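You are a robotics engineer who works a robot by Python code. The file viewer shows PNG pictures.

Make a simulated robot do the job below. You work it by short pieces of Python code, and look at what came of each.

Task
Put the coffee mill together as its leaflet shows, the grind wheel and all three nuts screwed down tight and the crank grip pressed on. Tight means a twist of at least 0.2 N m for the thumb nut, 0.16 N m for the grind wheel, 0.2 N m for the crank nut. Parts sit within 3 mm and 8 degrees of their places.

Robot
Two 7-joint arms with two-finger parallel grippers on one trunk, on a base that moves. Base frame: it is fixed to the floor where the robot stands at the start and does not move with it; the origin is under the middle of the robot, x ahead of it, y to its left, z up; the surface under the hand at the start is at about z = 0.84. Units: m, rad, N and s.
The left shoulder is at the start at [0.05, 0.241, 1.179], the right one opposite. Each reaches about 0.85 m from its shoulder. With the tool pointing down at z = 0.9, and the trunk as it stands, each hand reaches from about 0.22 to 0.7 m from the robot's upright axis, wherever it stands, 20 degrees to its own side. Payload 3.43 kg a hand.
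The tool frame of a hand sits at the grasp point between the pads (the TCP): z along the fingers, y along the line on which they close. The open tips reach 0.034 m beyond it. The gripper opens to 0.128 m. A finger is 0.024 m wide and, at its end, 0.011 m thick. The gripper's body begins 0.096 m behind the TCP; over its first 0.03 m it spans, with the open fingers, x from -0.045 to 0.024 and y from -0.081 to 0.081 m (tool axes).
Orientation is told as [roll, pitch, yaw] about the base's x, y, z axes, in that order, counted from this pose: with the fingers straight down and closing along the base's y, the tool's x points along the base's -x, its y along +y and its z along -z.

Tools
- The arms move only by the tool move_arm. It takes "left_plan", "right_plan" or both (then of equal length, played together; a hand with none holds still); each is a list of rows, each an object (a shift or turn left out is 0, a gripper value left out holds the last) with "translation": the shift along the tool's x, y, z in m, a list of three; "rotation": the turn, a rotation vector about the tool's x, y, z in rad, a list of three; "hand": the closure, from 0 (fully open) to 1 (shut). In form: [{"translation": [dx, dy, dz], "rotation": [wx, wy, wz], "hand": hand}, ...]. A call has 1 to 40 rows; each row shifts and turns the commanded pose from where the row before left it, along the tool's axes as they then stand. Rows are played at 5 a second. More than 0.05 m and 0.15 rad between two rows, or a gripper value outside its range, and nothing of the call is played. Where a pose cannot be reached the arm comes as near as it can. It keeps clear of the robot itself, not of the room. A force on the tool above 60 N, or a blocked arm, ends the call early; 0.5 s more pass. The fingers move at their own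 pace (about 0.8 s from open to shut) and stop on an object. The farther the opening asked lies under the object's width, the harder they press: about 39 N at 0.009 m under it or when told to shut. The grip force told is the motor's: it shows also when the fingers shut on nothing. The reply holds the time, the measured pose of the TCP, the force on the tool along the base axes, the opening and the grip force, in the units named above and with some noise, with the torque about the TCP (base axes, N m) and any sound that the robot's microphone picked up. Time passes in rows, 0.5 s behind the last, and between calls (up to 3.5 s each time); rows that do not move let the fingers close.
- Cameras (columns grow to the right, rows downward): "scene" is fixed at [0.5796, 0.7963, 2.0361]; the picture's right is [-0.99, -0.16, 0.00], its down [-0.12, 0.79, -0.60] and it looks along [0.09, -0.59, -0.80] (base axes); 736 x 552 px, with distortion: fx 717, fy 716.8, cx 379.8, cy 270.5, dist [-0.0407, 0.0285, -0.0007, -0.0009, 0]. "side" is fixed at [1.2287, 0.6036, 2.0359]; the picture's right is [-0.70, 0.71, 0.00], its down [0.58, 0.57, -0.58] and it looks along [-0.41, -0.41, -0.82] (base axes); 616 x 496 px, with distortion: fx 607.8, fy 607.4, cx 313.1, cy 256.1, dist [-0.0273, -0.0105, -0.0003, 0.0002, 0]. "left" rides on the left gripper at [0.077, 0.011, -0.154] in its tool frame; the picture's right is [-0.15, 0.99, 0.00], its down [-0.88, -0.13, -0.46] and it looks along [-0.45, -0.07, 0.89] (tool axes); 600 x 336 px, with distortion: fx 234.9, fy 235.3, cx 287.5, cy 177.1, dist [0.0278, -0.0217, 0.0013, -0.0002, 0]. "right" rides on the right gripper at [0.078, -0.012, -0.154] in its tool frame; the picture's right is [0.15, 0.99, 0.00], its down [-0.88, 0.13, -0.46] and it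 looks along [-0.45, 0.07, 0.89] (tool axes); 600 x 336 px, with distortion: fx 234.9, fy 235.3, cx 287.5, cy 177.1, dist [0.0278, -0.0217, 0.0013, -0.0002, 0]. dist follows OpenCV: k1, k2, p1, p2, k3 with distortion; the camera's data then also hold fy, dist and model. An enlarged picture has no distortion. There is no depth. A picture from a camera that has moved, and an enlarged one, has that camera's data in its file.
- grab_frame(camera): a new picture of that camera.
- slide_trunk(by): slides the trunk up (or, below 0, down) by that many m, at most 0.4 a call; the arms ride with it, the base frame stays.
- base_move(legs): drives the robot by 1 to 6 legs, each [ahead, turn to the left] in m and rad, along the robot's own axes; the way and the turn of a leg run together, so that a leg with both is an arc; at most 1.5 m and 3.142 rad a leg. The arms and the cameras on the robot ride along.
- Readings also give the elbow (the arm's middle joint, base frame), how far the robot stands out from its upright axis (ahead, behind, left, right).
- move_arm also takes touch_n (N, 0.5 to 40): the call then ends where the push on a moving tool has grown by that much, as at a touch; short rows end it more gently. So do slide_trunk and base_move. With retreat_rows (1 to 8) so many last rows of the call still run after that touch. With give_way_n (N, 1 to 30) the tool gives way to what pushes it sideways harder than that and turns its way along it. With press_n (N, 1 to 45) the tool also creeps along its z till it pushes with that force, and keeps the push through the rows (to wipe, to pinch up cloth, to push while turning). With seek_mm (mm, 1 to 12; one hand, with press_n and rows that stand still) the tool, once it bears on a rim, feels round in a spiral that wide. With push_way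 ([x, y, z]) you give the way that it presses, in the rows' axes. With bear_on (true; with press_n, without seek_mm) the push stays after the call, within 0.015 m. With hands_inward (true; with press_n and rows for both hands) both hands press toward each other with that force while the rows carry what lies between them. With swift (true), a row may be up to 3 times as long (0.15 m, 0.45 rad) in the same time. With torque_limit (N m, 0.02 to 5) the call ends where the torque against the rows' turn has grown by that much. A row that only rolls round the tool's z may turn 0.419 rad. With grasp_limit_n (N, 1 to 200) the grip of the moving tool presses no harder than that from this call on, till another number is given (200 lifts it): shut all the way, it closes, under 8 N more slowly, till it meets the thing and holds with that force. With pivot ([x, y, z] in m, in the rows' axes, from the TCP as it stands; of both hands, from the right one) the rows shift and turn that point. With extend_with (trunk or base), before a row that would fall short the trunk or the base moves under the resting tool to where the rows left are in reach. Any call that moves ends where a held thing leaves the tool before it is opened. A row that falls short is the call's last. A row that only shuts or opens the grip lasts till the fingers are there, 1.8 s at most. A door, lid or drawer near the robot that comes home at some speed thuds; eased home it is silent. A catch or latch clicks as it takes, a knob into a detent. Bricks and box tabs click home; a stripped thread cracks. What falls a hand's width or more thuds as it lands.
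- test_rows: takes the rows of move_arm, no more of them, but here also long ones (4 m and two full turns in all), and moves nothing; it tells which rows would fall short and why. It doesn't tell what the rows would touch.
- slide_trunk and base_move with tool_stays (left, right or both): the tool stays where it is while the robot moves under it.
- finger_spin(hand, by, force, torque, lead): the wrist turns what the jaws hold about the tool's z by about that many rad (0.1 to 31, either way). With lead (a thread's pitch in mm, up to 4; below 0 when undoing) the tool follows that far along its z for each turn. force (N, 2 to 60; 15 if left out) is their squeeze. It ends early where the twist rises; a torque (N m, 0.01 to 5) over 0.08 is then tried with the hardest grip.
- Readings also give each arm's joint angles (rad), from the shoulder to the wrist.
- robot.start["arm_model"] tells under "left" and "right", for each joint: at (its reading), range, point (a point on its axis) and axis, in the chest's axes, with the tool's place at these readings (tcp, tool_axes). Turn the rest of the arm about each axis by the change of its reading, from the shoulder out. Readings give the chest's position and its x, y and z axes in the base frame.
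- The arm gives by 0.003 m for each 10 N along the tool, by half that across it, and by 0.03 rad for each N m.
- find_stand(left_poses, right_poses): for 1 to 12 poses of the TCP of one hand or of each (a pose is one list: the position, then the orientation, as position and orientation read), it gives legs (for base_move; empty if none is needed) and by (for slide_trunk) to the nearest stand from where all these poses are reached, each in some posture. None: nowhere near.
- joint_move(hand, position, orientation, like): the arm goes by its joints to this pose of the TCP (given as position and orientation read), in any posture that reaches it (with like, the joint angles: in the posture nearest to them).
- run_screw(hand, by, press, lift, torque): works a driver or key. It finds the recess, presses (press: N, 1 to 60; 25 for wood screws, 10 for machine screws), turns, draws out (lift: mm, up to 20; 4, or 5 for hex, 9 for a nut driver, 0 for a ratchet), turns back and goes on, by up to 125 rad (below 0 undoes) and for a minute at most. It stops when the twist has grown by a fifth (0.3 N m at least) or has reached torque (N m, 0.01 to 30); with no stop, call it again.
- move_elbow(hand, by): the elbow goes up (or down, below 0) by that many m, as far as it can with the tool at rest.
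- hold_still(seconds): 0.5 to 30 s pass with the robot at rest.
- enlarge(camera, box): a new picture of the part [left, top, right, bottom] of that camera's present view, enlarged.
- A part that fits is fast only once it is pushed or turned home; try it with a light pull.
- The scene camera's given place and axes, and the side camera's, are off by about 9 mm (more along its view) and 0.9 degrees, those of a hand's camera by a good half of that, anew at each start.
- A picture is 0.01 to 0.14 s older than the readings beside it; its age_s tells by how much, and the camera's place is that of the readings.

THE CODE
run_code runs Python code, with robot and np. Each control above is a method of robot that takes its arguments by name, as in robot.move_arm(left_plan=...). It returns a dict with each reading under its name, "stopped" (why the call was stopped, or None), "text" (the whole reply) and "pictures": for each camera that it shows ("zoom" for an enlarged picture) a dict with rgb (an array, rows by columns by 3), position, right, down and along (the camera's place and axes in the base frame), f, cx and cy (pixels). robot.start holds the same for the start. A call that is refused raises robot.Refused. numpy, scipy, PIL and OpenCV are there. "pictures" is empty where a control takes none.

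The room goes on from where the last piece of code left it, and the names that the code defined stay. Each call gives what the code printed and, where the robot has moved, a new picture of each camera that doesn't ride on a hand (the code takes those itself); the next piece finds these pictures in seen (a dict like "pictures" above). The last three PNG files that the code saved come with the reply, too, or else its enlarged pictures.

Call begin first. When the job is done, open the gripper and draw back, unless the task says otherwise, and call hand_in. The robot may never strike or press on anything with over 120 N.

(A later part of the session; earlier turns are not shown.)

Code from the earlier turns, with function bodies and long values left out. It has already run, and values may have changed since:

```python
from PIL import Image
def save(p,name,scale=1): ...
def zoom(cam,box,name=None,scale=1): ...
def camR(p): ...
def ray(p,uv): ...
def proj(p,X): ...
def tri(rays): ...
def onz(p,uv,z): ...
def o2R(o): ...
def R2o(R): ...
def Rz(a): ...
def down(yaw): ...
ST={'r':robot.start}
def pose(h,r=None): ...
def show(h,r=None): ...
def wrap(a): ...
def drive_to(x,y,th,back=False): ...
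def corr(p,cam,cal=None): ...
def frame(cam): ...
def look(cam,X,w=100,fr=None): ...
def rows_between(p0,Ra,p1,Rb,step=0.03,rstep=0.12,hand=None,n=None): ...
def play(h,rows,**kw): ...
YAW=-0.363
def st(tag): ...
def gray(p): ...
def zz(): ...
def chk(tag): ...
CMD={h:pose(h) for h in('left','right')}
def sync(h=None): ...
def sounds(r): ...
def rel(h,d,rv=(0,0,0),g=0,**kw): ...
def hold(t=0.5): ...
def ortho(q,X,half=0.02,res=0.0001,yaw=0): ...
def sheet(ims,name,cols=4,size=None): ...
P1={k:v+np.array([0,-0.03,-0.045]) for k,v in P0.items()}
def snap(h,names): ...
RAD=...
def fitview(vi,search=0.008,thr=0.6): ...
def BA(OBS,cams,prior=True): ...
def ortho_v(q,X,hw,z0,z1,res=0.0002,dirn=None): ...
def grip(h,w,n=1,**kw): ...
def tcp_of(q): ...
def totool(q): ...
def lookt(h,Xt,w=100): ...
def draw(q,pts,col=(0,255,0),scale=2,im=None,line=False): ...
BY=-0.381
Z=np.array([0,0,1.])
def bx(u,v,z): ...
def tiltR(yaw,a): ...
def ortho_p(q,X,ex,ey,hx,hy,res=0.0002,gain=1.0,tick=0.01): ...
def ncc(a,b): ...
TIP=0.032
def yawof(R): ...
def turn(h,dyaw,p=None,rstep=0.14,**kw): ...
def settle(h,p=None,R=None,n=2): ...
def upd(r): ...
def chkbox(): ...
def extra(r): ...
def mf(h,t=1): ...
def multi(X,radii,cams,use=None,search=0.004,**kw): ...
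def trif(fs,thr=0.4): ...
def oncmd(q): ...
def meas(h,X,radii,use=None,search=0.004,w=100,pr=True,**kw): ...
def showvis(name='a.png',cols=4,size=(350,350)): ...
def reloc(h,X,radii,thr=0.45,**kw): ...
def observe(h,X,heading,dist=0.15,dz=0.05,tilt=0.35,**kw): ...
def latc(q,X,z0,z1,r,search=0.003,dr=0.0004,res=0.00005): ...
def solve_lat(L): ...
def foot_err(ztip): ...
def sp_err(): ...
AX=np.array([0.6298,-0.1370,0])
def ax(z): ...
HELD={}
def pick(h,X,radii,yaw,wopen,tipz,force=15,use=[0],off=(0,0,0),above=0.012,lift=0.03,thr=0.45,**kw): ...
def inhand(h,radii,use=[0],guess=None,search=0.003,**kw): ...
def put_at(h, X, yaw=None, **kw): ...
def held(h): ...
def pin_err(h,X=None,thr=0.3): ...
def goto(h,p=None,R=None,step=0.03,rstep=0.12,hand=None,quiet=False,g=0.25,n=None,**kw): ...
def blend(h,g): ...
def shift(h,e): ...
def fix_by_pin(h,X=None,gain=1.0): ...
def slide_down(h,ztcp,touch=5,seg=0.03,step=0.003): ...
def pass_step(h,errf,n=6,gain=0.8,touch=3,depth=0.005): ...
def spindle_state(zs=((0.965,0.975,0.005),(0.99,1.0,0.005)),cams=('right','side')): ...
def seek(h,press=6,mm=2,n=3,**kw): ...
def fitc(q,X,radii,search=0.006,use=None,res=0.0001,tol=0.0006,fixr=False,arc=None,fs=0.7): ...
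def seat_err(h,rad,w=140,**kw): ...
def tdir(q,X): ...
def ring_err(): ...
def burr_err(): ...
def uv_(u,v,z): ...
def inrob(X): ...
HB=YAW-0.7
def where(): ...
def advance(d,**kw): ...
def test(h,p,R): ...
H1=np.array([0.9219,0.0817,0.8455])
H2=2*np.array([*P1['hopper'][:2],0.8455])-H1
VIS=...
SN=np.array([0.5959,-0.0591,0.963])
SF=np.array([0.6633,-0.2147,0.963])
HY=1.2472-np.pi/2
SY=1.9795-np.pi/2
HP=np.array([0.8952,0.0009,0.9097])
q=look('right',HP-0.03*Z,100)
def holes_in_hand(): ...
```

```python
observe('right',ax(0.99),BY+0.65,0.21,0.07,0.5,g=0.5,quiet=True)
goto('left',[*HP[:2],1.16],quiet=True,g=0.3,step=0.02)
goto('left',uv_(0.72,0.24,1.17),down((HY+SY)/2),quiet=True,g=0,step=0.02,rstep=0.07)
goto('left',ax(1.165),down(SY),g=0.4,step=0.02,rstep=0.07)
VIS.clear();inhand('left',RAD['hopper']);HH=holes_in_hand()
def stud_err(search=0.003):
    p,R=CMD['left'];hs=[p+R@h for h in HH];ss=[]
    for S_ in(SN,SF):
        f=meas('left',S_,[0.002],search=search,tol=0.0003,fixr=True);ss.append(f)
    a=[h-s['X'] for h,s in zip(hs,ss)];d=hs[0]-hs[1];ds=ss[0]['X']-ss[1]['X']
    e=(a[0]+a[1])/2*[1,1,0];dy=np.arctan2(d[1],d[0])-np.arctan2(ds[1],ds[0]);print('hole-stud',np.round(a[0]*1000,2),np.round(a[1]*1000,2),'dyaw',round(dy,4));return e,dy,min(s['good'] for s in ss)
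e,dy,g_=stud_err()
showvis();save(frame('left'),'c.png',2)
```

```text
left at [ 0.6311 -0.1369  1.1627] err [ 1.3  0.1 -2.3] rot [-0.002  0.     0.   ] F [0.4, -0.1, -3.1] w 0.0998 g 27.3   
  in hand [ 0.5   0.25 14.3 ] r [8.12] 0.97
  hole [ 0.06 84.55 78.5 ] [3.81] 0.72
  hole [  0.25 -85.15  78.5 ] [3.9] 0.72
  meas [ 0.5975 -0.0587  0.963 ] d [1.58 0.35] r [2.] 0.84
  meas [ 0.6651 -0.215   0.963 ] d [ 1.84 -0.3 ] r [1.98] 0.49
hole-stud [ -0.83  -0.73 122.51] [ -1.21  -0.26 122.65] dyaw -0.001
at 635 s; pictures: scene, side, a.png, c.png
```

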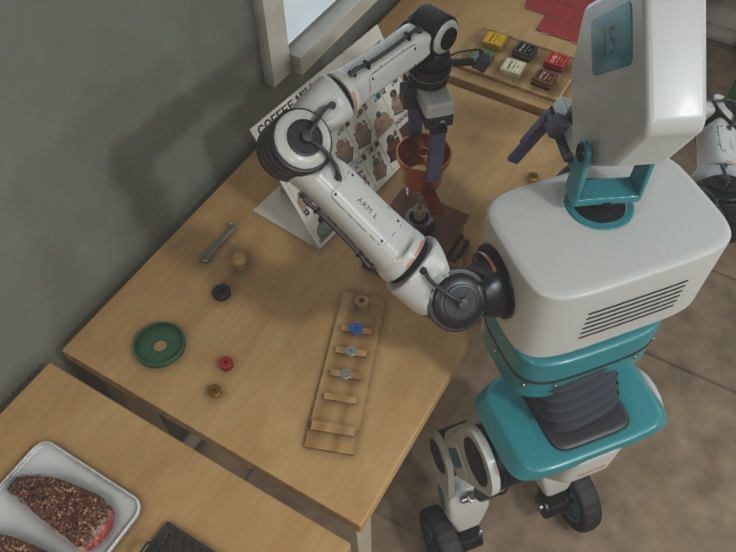

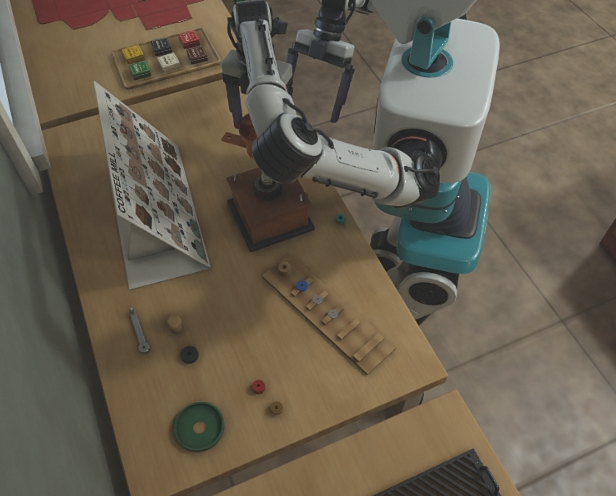

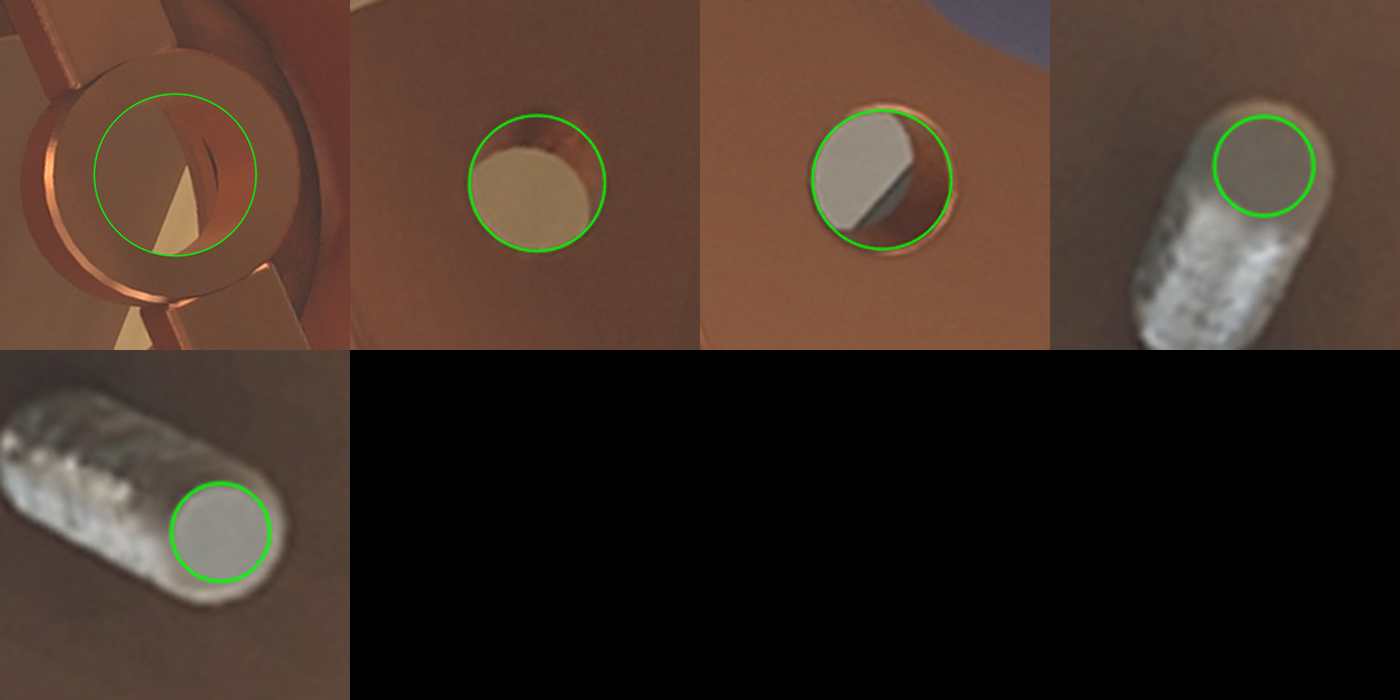

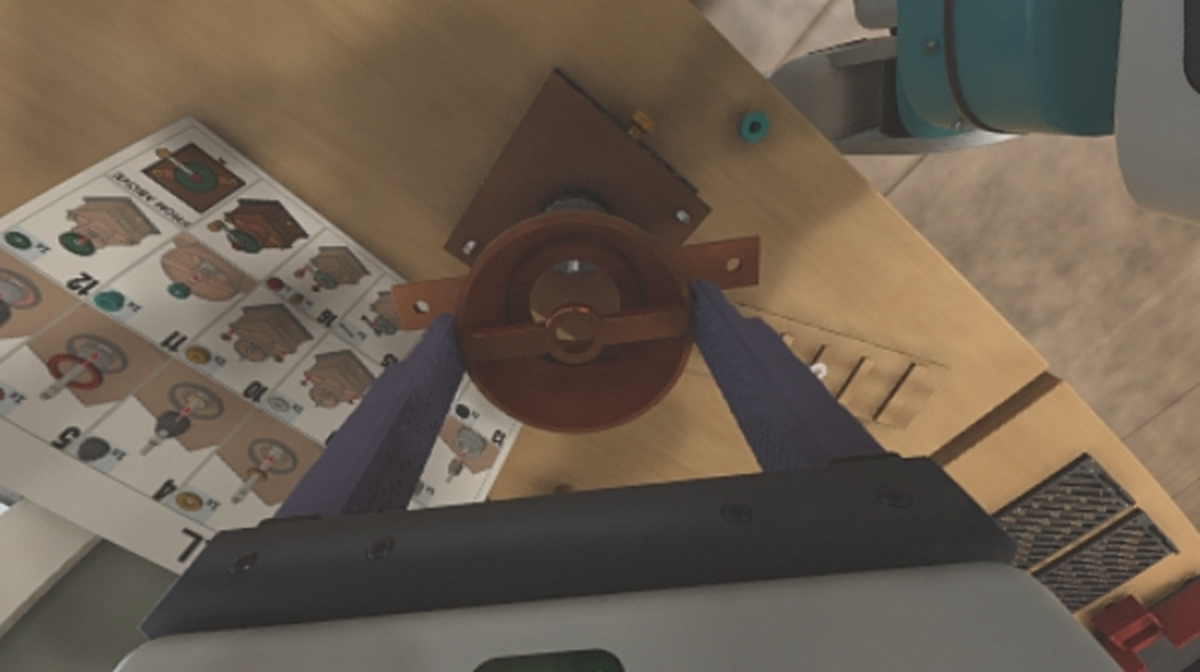

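```python
VIS.clear()
def strapz(): return CMD['left'][0][2]-0.082
rel('left',-0.5*e+[0,0,1.018-strapz()],step=0.004,touch_n=3,g=0.3)
e,dy,g_=stud_err()
if g_<0.4: e=e*0;dy=0
r=rel('left',-0.8*e+[0,0,0.9645-strapz()],rv=[0,0,-0.8*dy],step=0.003,touch_n=3);hold()
e,dy,g_=stud_err(0.002);print(strapz())
showvis()
sheet([look(c,X,100)['rgb'] for c in('left','right') for X in(SN,SF)],'b.png',2)
```

```text
left at [ 0.6302 -0.1343  1.0985] err [-0.6  2.4 -1.5] rot [-0.001  0.     0.   ] F [0.3, 0.0, -2.5] w 0.0998 g 27.5   
  meas [ 0.5974 -0.0592  0.963 ] d [ 1.45 -0.06] r [1.96] 0.92
  meas [ 0.6648 -0.2147  0.963 ] d [ 1.54 -0.04] r [2.] 0.6
hole-stud [-0.39  0.62 57.95] [-0.58  0.41 58.15] dyaw -0.0015
left at [ 0.6296 -0.1359  1.0477] err [-1.4  0.5  1.2] rot [-0.001  0.    -0.003] F [0.5, -0.5, -2.8] w 0.0998 g 27.1   
  meas [ 0.5977 -0.0596  0.963 ] d [ 1.77 -0.47] r [1.85] 0.42
  meas [ 0.6652 -0.2151  0.963 ] d [ 1.9  -0.42] r [1.92] 0.59
hole-stud [-0.41  0.57  4.9 ] [-0.46  0.42  5.1 ] dyaw -0.0006
0.9645
at 644 s; pictures: scene, side, a.png, b.png
```

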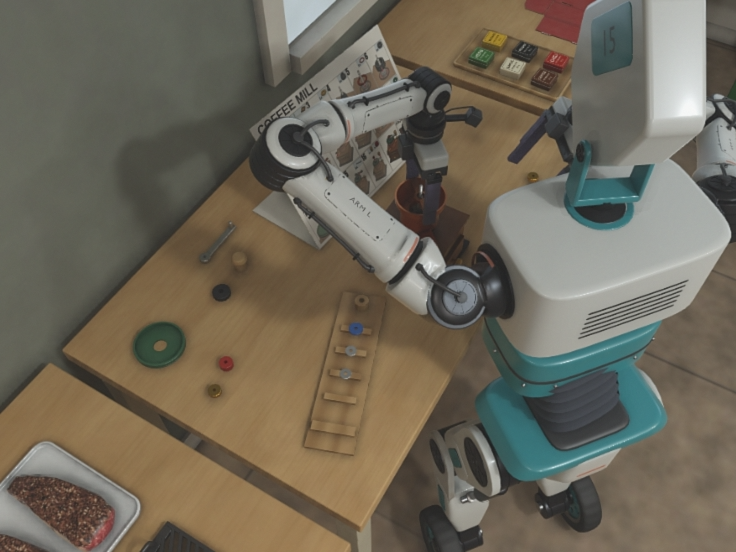

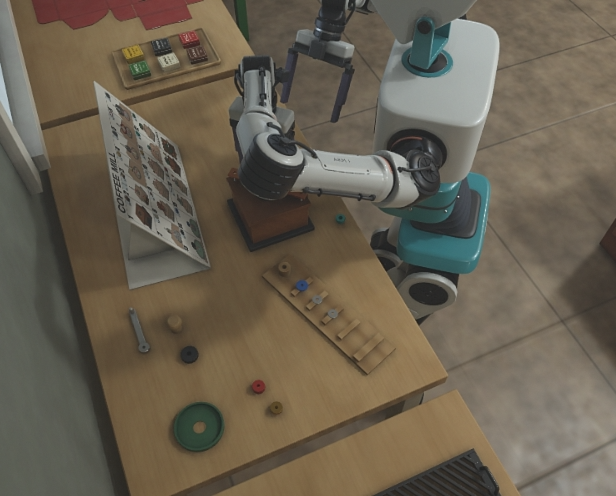

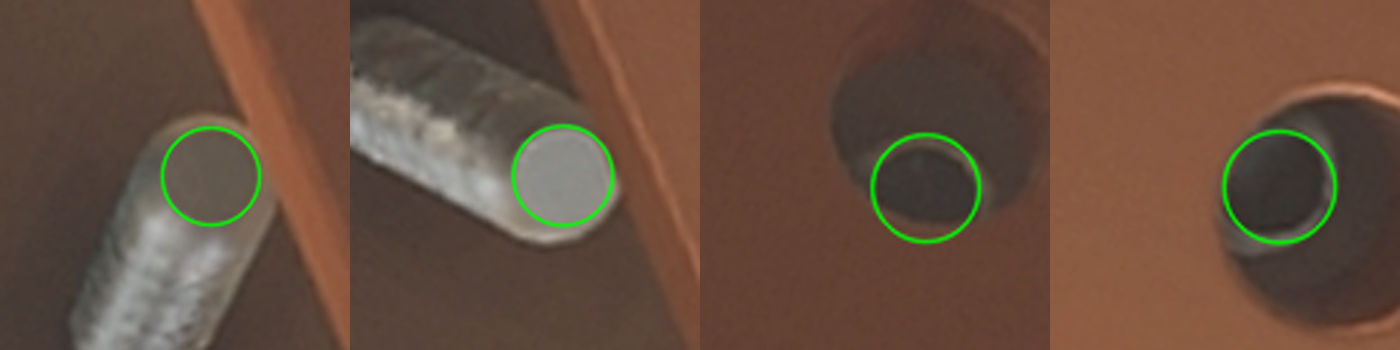

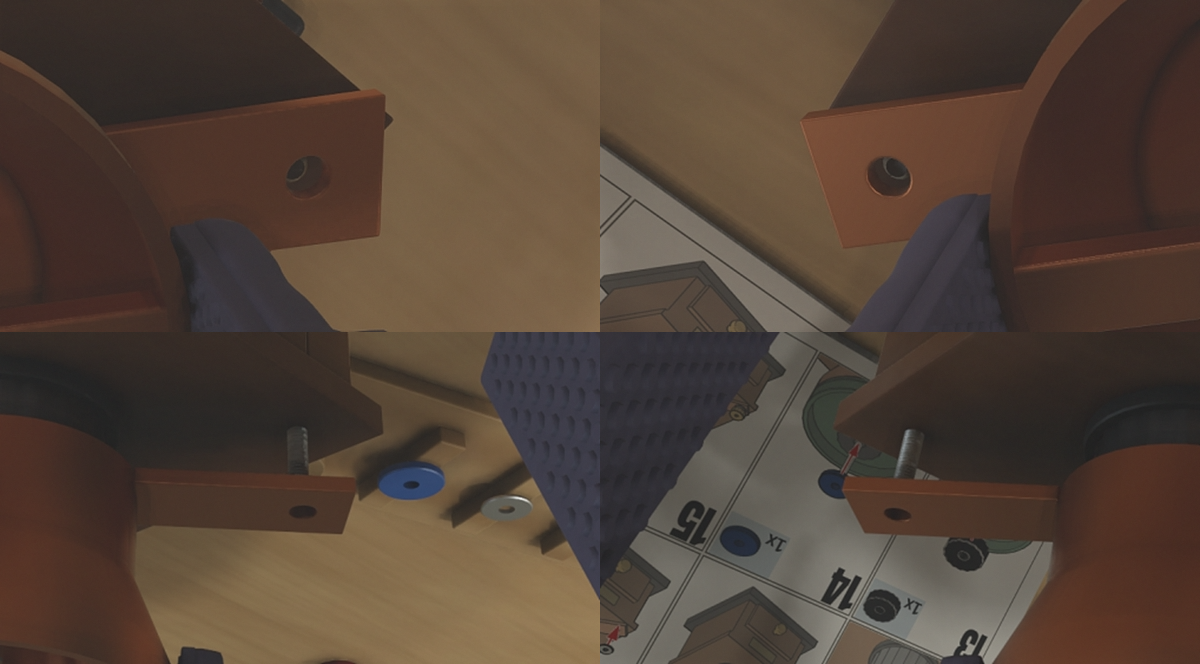

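```python
r=rel('left',-0.7*e+[0,0,-0.004],step=0.001,touch_n=3);hold();print(strapz());VIS.clear()
if not r['stopped']:
    e,dy,g_=stud_err(0.002)
    r=rel('left',-0.5*e*(g_>0.4)+[0,0,-0.024],step=0.001,touch_n=4);mf('left');print(strapz())
sheet([look(c,X,100)['rgb'] for c in('left','right') for X in(SN,SF)],'b.png',2);VIS.clear()
```

```text
left at [ 0.6281 -0.1358  1.0438] err [-3.2  1.   1.3] rot [-0.001 -0.001 -0.003] F [0.3, 0.5, -2.7] w 0.0998 g 27.0   
0.9605
  meas [ 0.598  -0.0595  0.963 ] d [ 2.07 -0.44] r [1.99] 1.0
  meas [ 0.6654 -0.2146  0.963 ] d [2.07 0.1 ] r [2.02] 1.0
hole-stud [-0.4  0.2  0.9] [-0.33 -0.45  1.1 ] dyaw -0.0011
left at [ 0.6292 -0.137   1.0249] err [-2.3 -0.3  6.4] rot [-0.001  0.    -0.001] F [-0.2, 0.0, -2.9] w 0.0998 g 27.5 STOP stopped in row 19 (left hand): the force on the tool changed by as much as  
left mean F [0.08, 0.22, -2.67] T [0.0, 0.01, 0.01] []
0.942918028624277
at 652 s; pictures: scene, side, b.png
```

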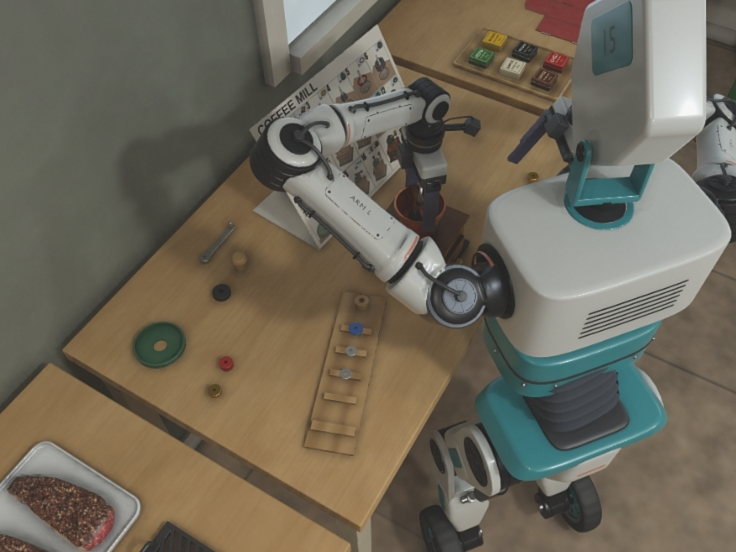

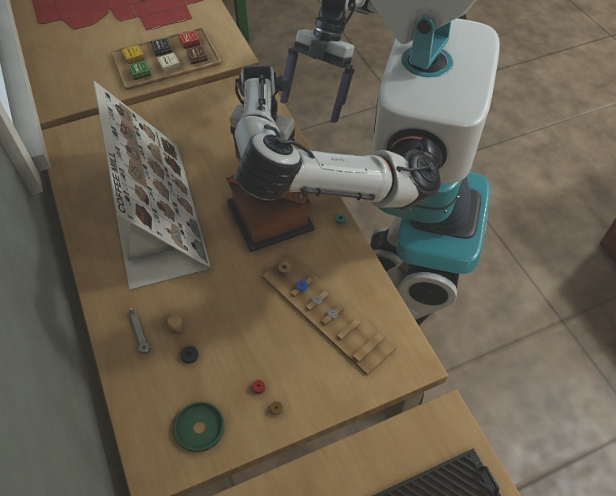

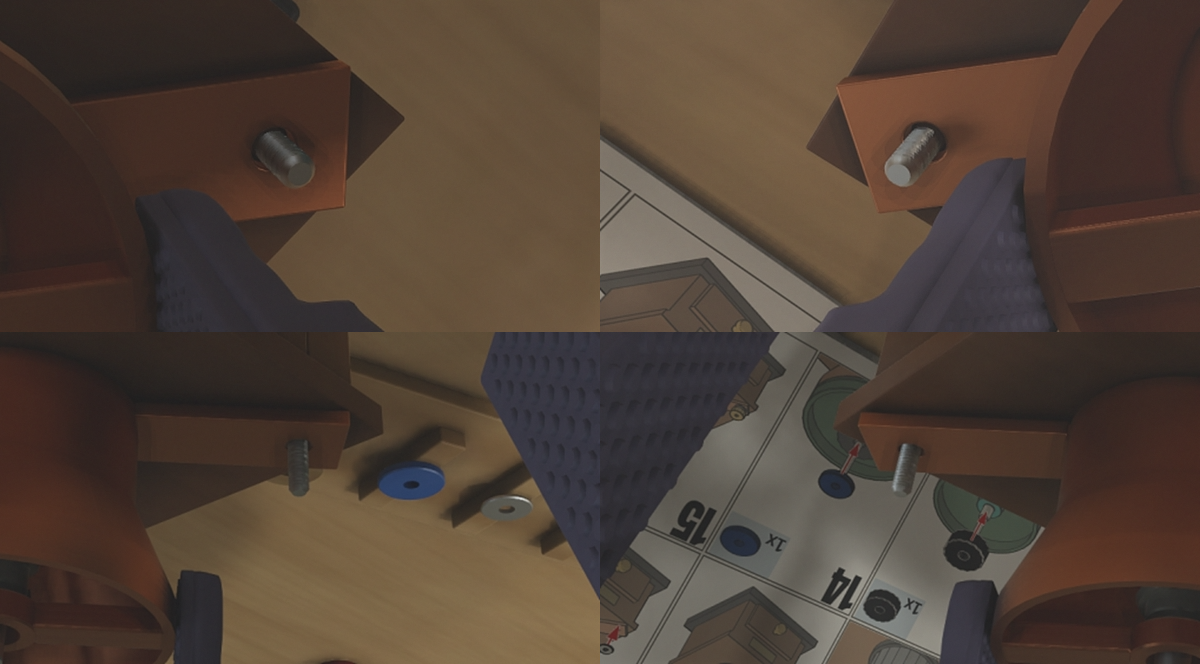

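```python
rel('left',[0,0,-0.0008],step=0.0004);grip('left',0.118);hold(0.5)
goto('left',[*CMD['left'][0][:2],1.15],step=0.015,g=0.4,quiet=True)
goto('left',uv_(0.66,0.16,1.17),down(HB),quiet=True,g=0.4)
bxy=np.array([*ST['r']['robot x, y, heading'][:2],0])
goto('right',bxy+Rz(HB)@np.array([0.38,-0.28,0])+1.17*Z,down(HB),quiet=True)
def spin_base(a):
    r=upd(robot.base_move(legs=[[0,float(a)]]));hold();sync();print(r['stopped'],extra(r));where();return r
spin_base(YAW-ST['r']['robot x, y, heading'][2])
goto('left',uv_(0.66,0.50,1.0),down(-0.032),quiet=True,g=0.4)
HUB=ax(1.009)
fs=multi(HUB,RAD['hopper'],['scene','side'],use=[1]);trif(fs,0.3);sheet([f['vis'] for f in fs],'a.png',2,size=(400,400))
for k in('w1','w2','blue','nutL','rednut'): test('left',[*P1[k][:2],0.876],down(-0.032))
```

```text
left at [ 0.6293 -0.137   1.025 ] err [-2.2 -0.3  0.9] rot [-0.001  0.    -0.001] F [0.0, -0.7, -2.4] w 0.0998 g 26.9   
None []
base u,v,head 0.259 0.231 0.009
  scene [ 0.6296 -0.1375  1.009 ] [12.47] 0.67
  side [ 0.6288 -0.1369  1.009 ] [12.54] 0.52
  tri [ 0.6295 -0.136   1.0104] [0.15 0.15]
every row is in reach
every row is in reach
every row is in reach
every row is in reach
every row is in reach
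at 668 s; pictures: scene, side, a.png
```

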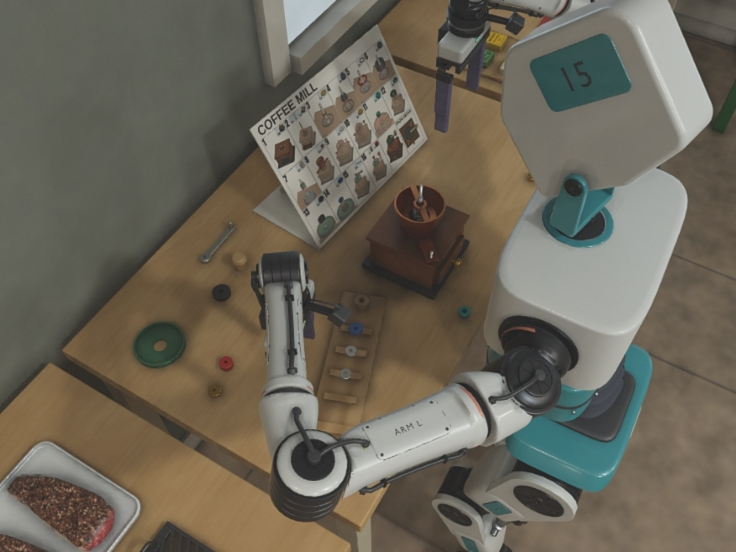

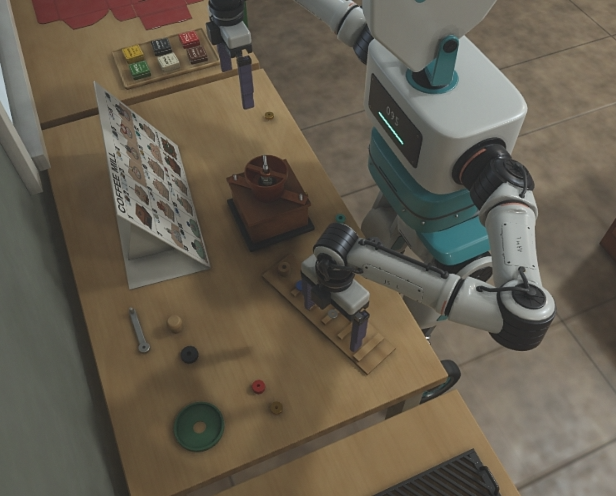

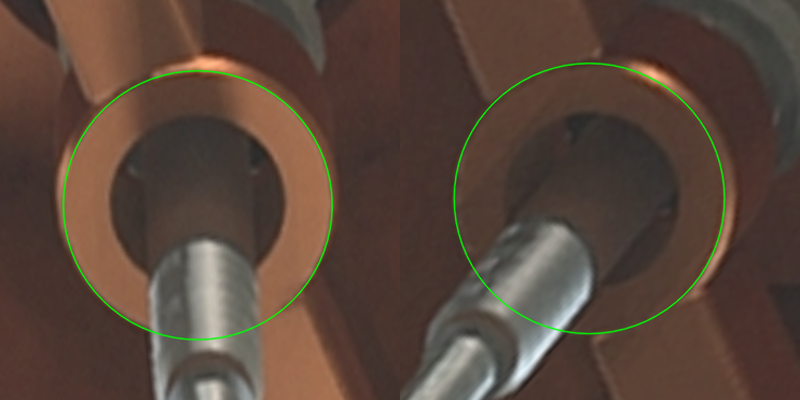

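```python
VIS.clear()
goto('left',[*P1['w1'][:2],0.95],down(-0.032),quiet=True,g=0.4)
pick('left',P1['w1'],RAD['w1'],-0.032,0.030,0.8545,force=12)
TY=1.9795-np.pi
goto('left',[*P1['w1'][:2],1.03],quiet=True,g=0)
put_at('left',SN+0.05*Z,TY,g=0.4)
put_at('left',SN+0.028*Z,g=0.4,step=0.005)
inhand('left',RAD['w1'])
e,f=pin_err('left',SN)
showvis();save(lookt('left',[0,0,0.04]),'c.png',2)
```

```text
left at [0.7259 0.1238 0.9035] err [-0.4  1.  -0.2] rot [ 0.001 -0.001 -0.004] F [-0.7, -1.2, 0.2] w 0.0296 g 0.0   
  meas [0.7266 0.123  0.8597] d [0.28 0.18] r [3.45] 1.0
left at [0.7266 0.1242 0.8848] err [ 0.3  1.4 -1.7] rot [-0.001 -0.003 -0.003] F [0.0, -0.1, -0.3] w 0.0296 g 0.0   
  meas [0.7271 0.1223 0.8597] d [ 0.79 -0.57] r [3.47] 1.0
  meas [0.7271 0.1222 0.8597] d [ 0.77 -0.59] r [3.47] 1.0
  meas [0.726  0.1231 0.8597] d [-0.39  0.31] r [3.47] 1.0
gripped 0.0214 9.9 [0.12, -0.46, 0.43]
left at [0.7279 0.1215 0.9164] err [ 1.6 -1.3 -0.1] rot [-0.     0.    -0.001] F [0.9, -0.1, -0.9] w 0.0214 g 10.2   
  in hand [ 0.31  0.08 26.78] r [3.53] 0.96
left at [ 0.5984 -0.0593  1.0407] err [2.5 0.1 0.9] rot [-0.001  0.006  0.002] F [-0.1, 0.3, 0.9] w 0.0214 g 10.8   
left at [ 0.5964 -0.0588  1.0192] err [0.4 0.6 1.4] rot [-0.001  0.002  0.003] F [0.2, 0.3, 1.4] w 0.0214 g 10.4   
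  in hand [ 0.31  0.08 26.78] r [3.46] 0.97
  pin [-1.23  2.21] part-pin [ 1.36 -1.99] 0.47
at 689 s; pictures: scene, side, a.png, c.png
```

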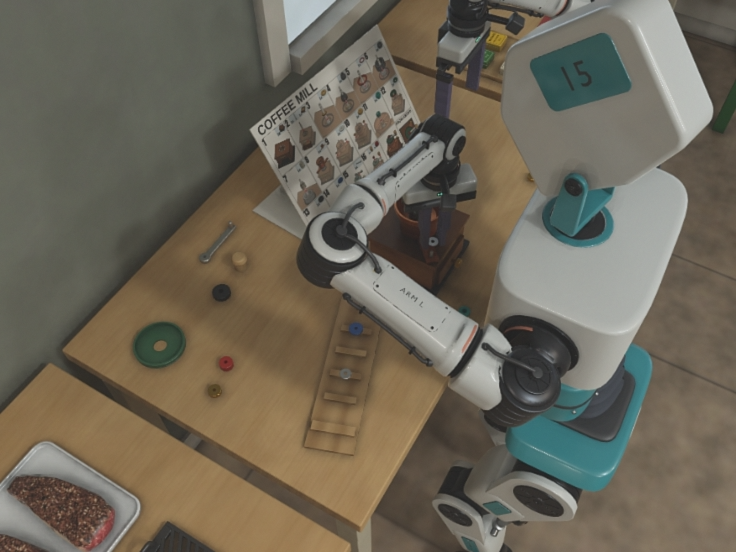

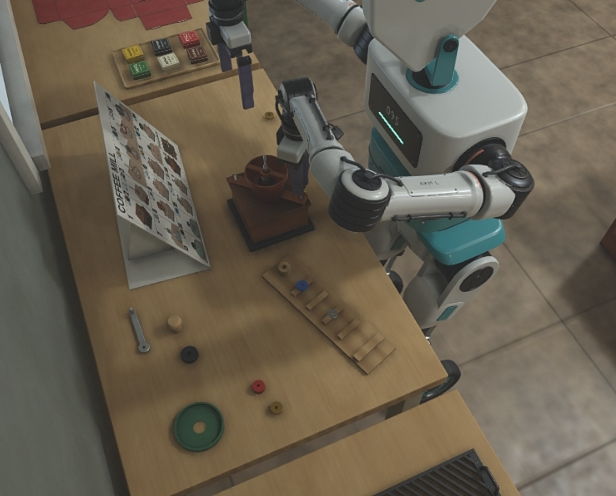

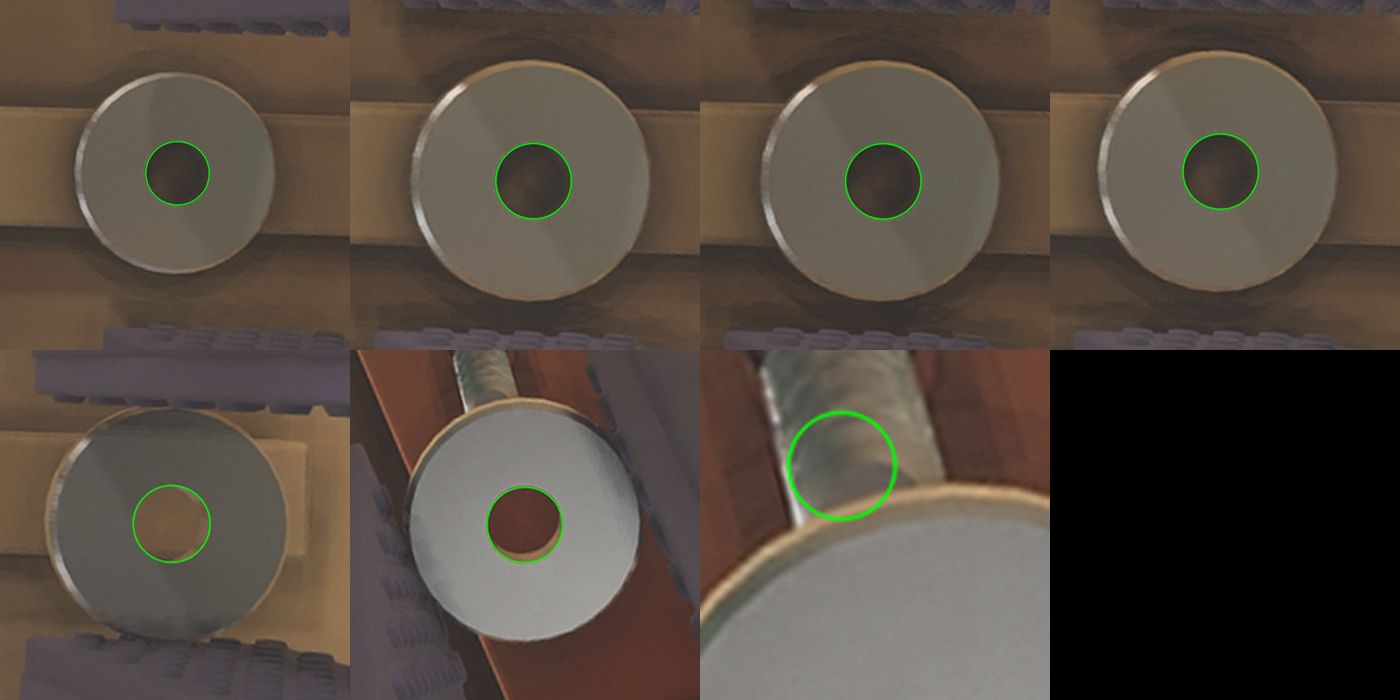

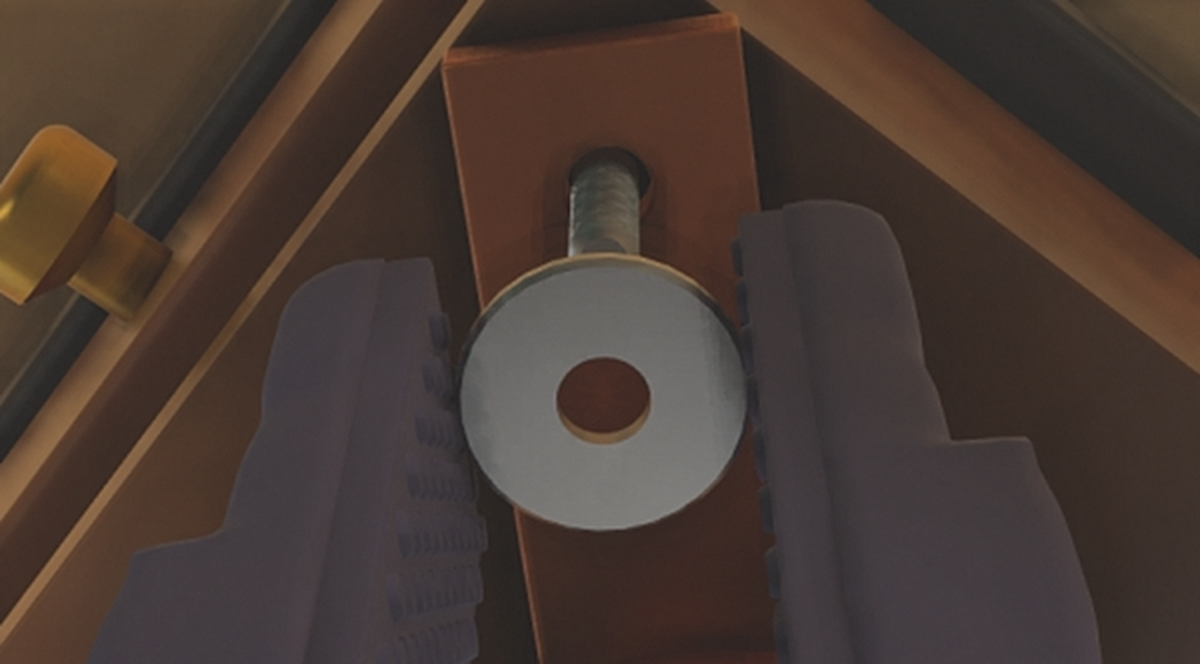

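```python
VIS.clear()
r=put_at('left',SN+0.0045*Z,g=0,step=0.002,touch_n=2.5);hold()
e,f=pin_err('left',SN)
showvis();save(lookt('left',[0,0,0.03]),'c.png',2)
```

```text
left at [ 0.5957 -0.0597  0.9926] err [-0.3 -0.3 -1.7] rot [-0.001  0.001  0.002] F [-0.3, -0.4, 0.5] w 0.0214 g 10.6   
  pin [ 0.39 -0.19] part-pin [-0.39  0.19] 0.56
at 692 s; pictures: scene, side, a.png, c.png
```

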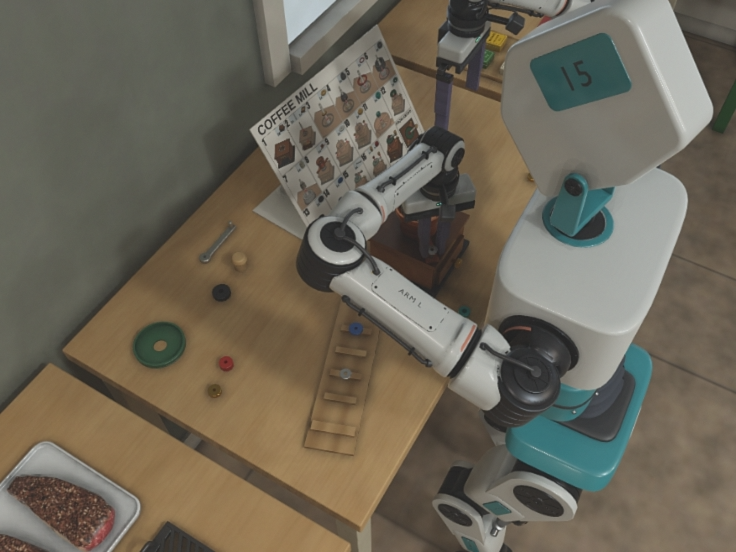

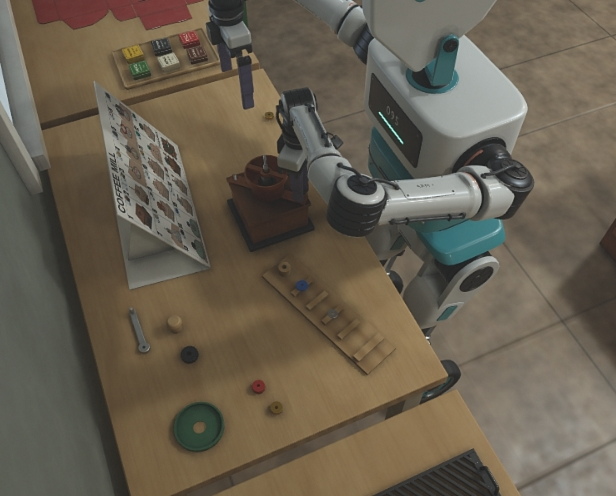

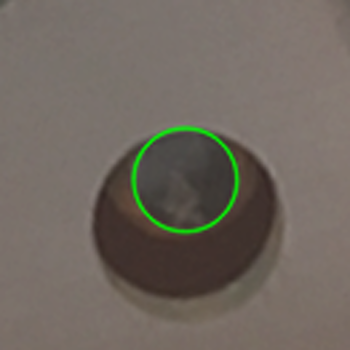

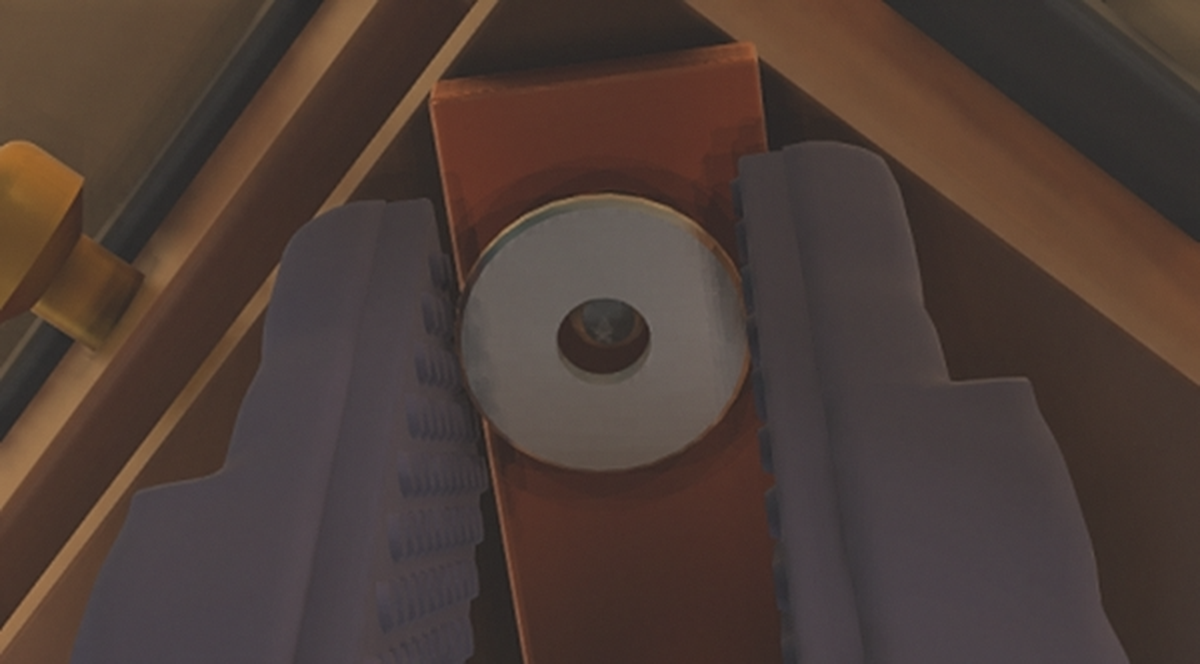

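```python
def washer_down(h,S_,e):
    r=rel(h,-0.6*e+[0,0,-0.007],step=0.001,touch_n=2.5);hold();e,f=pin_err(h,S_)
    if r['stopped']: return False
    r=goto(h,CMD[h][0]*[1,1,0]-0.5*e*(f['good']>0.4)+(0.9465+TIP)*Z,step=0.001,touch_n=3,g=0);mf(h)
    if CMD[h][0][2]>0.9495+TIP: return False
    grip(h,0.029);hold(1);print(extra(ST['r']))
    rel(h,[0,0,0.035],step=0.006);hold();return True
VIS.clear();ok=washer_down('left',SN,e);print(ok)
save(look('left',SN-0.01*Z,100),'c.png',2);showvis()
```

```text
left at [ 0.5966 -0.0595  0.9848] err [ 0.3 -0.  -2.5] rot [-0.     0.     0.002] F [0.1, 0.5, -0.3] w 0.0214 g 9.9   
  pin [ 0.19 -0.56] part-pin [0.05 0.44] 1.0
left at [ 0.5979 -0.0595  0.9791] err [1.6 0.2 0.6] rot [-0.     0.     0.002] F [-0.8, -0.3, 0.5] w 0.0214 g 10.5 STOP stopped in row 9 (left hand): the force on the tool changed by as much as w 
left mean F [0.07, -0.07, 0.25] T [0.0, 0.04, -0.01] []
[]
left at [ 0.5975 -0.0598  1.0136] err [ 1.2 -0.1 -0.5] rot [-0.     0.     0.002] F [0.2, 0.2, -0.3] w 0.0295 g 0.0   
True
at 702 s; pictures: scene, side, c.png, a.png
```

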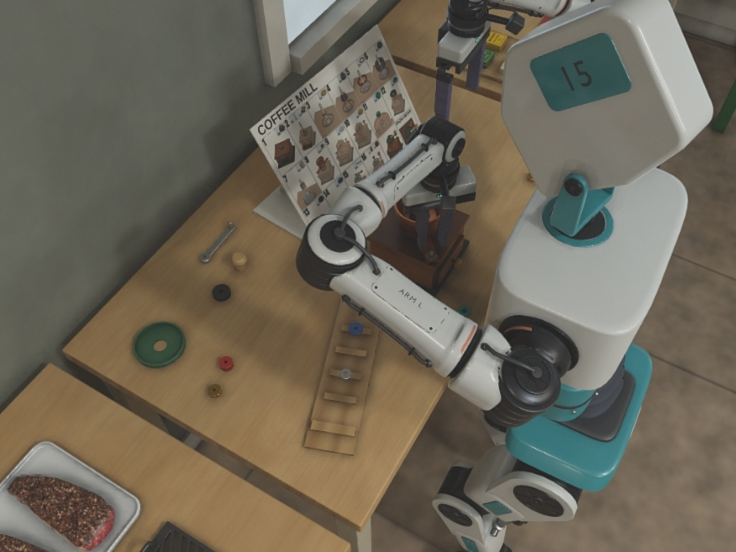

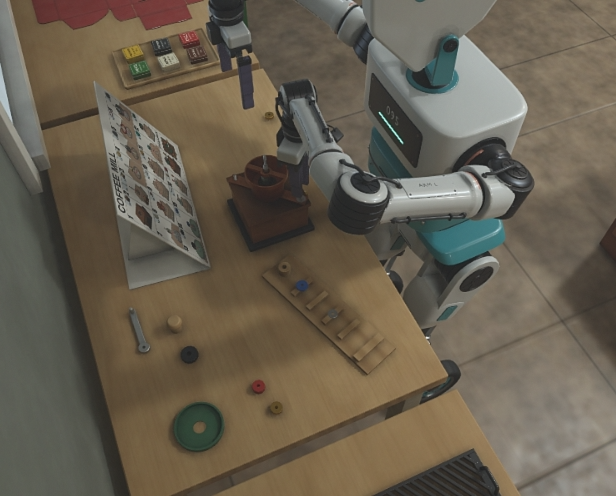

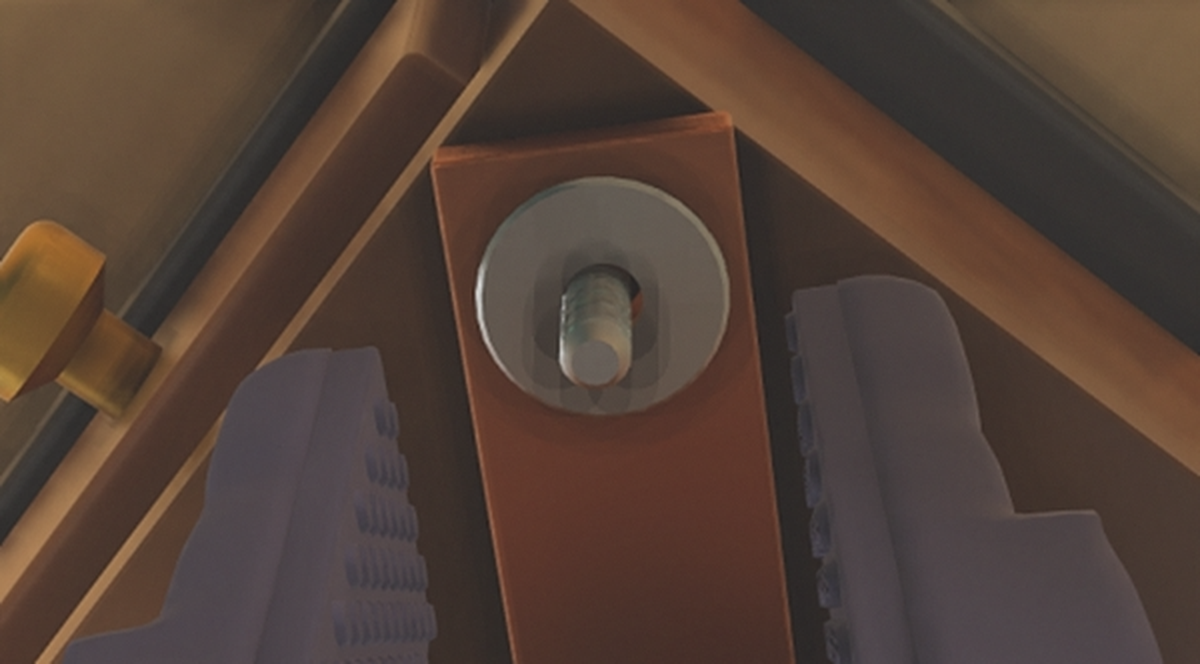

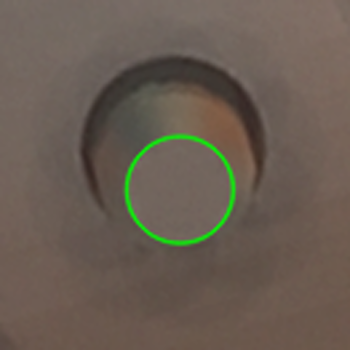

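```python
def testpath(h,pts):
    rows=[];a,Ra=CMD[h]
    for p,R in pts: p=np.array(p,float);rows+=rows_between(a,Ra,p,R,0.05,0.15);a,Ra=p,R
    t=robot.test_rows(**{h+'_plan':rows})['text'];print(len(rows),t[-500:]);return 'every row is in reach' in t
goto('left',[*CMD['left'][0][:2],1.04],quiet=True,g=0)
goto('left',[*P1['w2'][:2],1.0],down(-0.032),quiet=True,g=0.3)
goto('left',[*P1['w2'][:2],0.95],down(-0.032),quiet=True,g=0.4)
VIS.clear()
pick('left',P1['w2'],RAD['w2'],-0.032,0.030,0.8545,force=12)
goto('left',[*P1['w2'][:2],1.06],quiet=True,g=0)
bxy=np.array([*ST['r']['robot x, y, heading'][:2],0])
goto('right',uv_(0.52,-0.22,1.10),down(YAW),quiet=True,g=0.4)
PATH=[(bx(0.0,0.16,1.115),down(TY)),(bx(0.03,0,1.115),down(TY)),(SF*[1,1,0]+1.10*Z,down(TY)),(SF*[1,1,0]+0.975*Z,down(TY))]
okp=testpath('left',PATH)
```

```text
left at [0.728  0.1731 0.9033] err [ 0.   0.3 -0.4] rot [ 0.005  0.004 -0.002] F [-0.6, 0.5, 0.3] w 0.0295 g 0.1   
  meas [0.7274 0.1733 0.8597] d [-0.54  0.47] r [3.45] 1.0
left at [0.7269 0.1723 0.8863] err [-1.1 -0.5 -0.2] rot [ 0.003  0.002 -0.001] F [-0.4, -1.2, 0.8] w 0.0295 g 0.1   
  meas [0.7278 0.1733 0.8597] d [-0.18  0.49] r [3.45] 1.0
gripped 0.0214 10.4 [0.15, -0.13, 0.17]
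left at [0.7275 0.1749 0.9178] err [-0.5  2.1  1.3] rot [-0.004  0.001 -0.003] F [0.0, 0.5, 0.1] w 0.0214 g 10.7   
  in hand [ 0.25  0.16 26.84] r [3.5] 1.0
right at [ 0.462  -0.3529  1.1212] err [54.  37.4 21.2] rot [0.004 0.001 0.003] F [0.3, -0.1, 0.3] w 0.128 g 0.1   ['right hand out of reach, approached as far as the arm can: row 6 (row 6: joint 1, 6 at its end (1 is at the shoulder); short by 0.015 m and 0.0 rad)']
17 left hand would fall short: row 13, 14 (row 13: the arm would meet the robot's body; short by 0.026 m and 0.0 rad; no clear posture reaches the last pose from here; it does with the tool turned by [-0.244, -0.105, 0.0] rad about the base axes; with extend_with the robot looks for a place from which the rows are in reach)
at 719 s; pictures: scene, side, 1507_zoom.png, 1511_zoom.png, 1517_zoom.png
```

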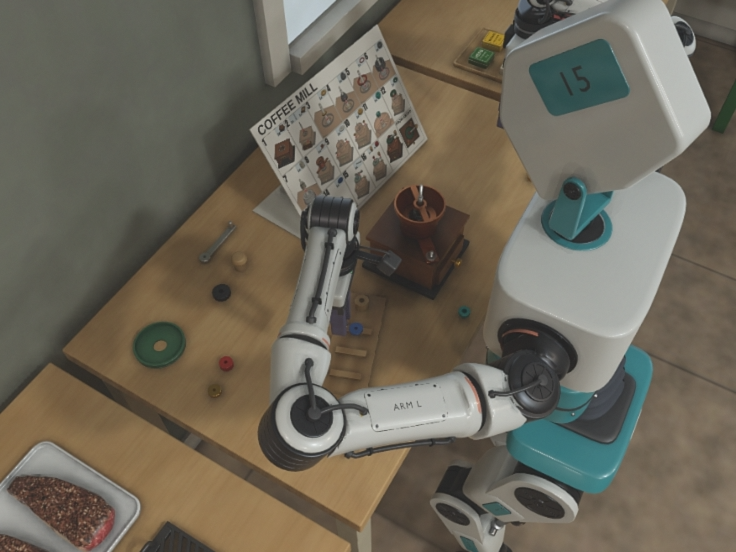

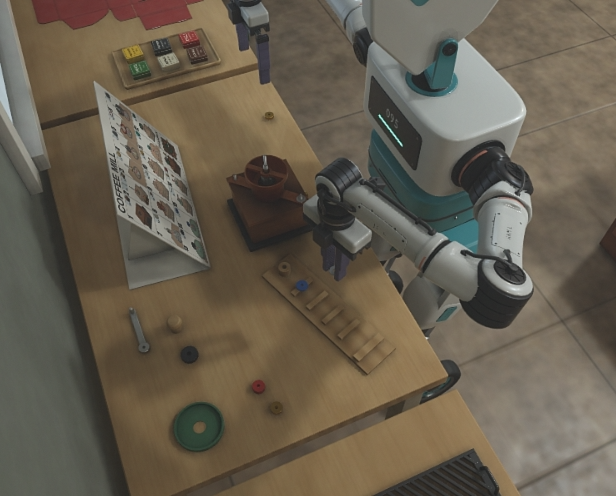

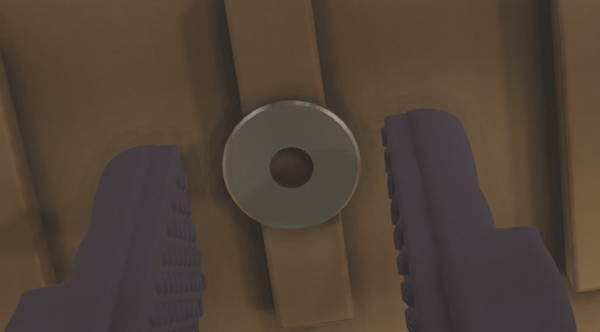

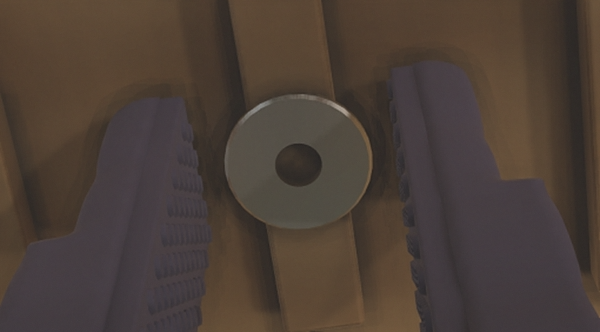

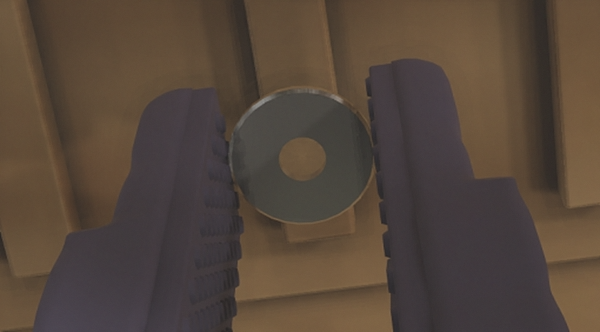

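```python
goto('left',uv_(0.64,0.42,1.115),quiet=True,g=0)
spin_base(-0.45)
PATH=[(bx(0.03,0.10,1.115),down(TY)),(bx(0.03,0,1.115),down(TY)),(SF*[1,1,0]+1.10*Z,down(TY)),(SF*[1,1,0]+0.975*Z,down(TY))]
if testpath('left',PATH):
    for p,R in PATH[:3]: goto('left',p,R,quiet=True,g=0.3)
    put_at('left',SF+0.06*Z,TY,g=0.4,step=0.01)
    VIS.clear();inhand('left',RAD['w2'])
    fix_by_pin('left',SF,0.7)
    r=put_at('left',SF+0.0045*Z,g=0,step=0.003,touch_n=2.5);hold()
    e,f=pin_err('left',SF)
    showvis();save(lookt('left',[0,0,0.03]),'c.png',2)
```

```text
None []
base u,v,head 0.257 0.229 -0.443
12 every row is in reach
left at [ 0.6622 -0.2141  1.05  ] err [-1.1  0.9  0.2] rot [-0.002  0.002 -0.003] F [0.2, -0.1, 0.0] w 0.0214 g 10.8   
  in hand [ 0.23  0.15 26.84] r [3.45] 1.0
  pin [ 0.62 -0.63] part-pin [-1.07  0.95] 0.78
left at [ 0.6632 -0.2167  0.9963] err [-0.1 -1.8  2. ] rot [-0.001  0.001 -0.002] F [0.4, -0.3, 0.2] w 0.0214 g 10.8   
  pin [-0.88 -1.41] part-pin [0.88 1.41] 0.41
at 734 s; pictures: scene, side, a.png, c.png
```

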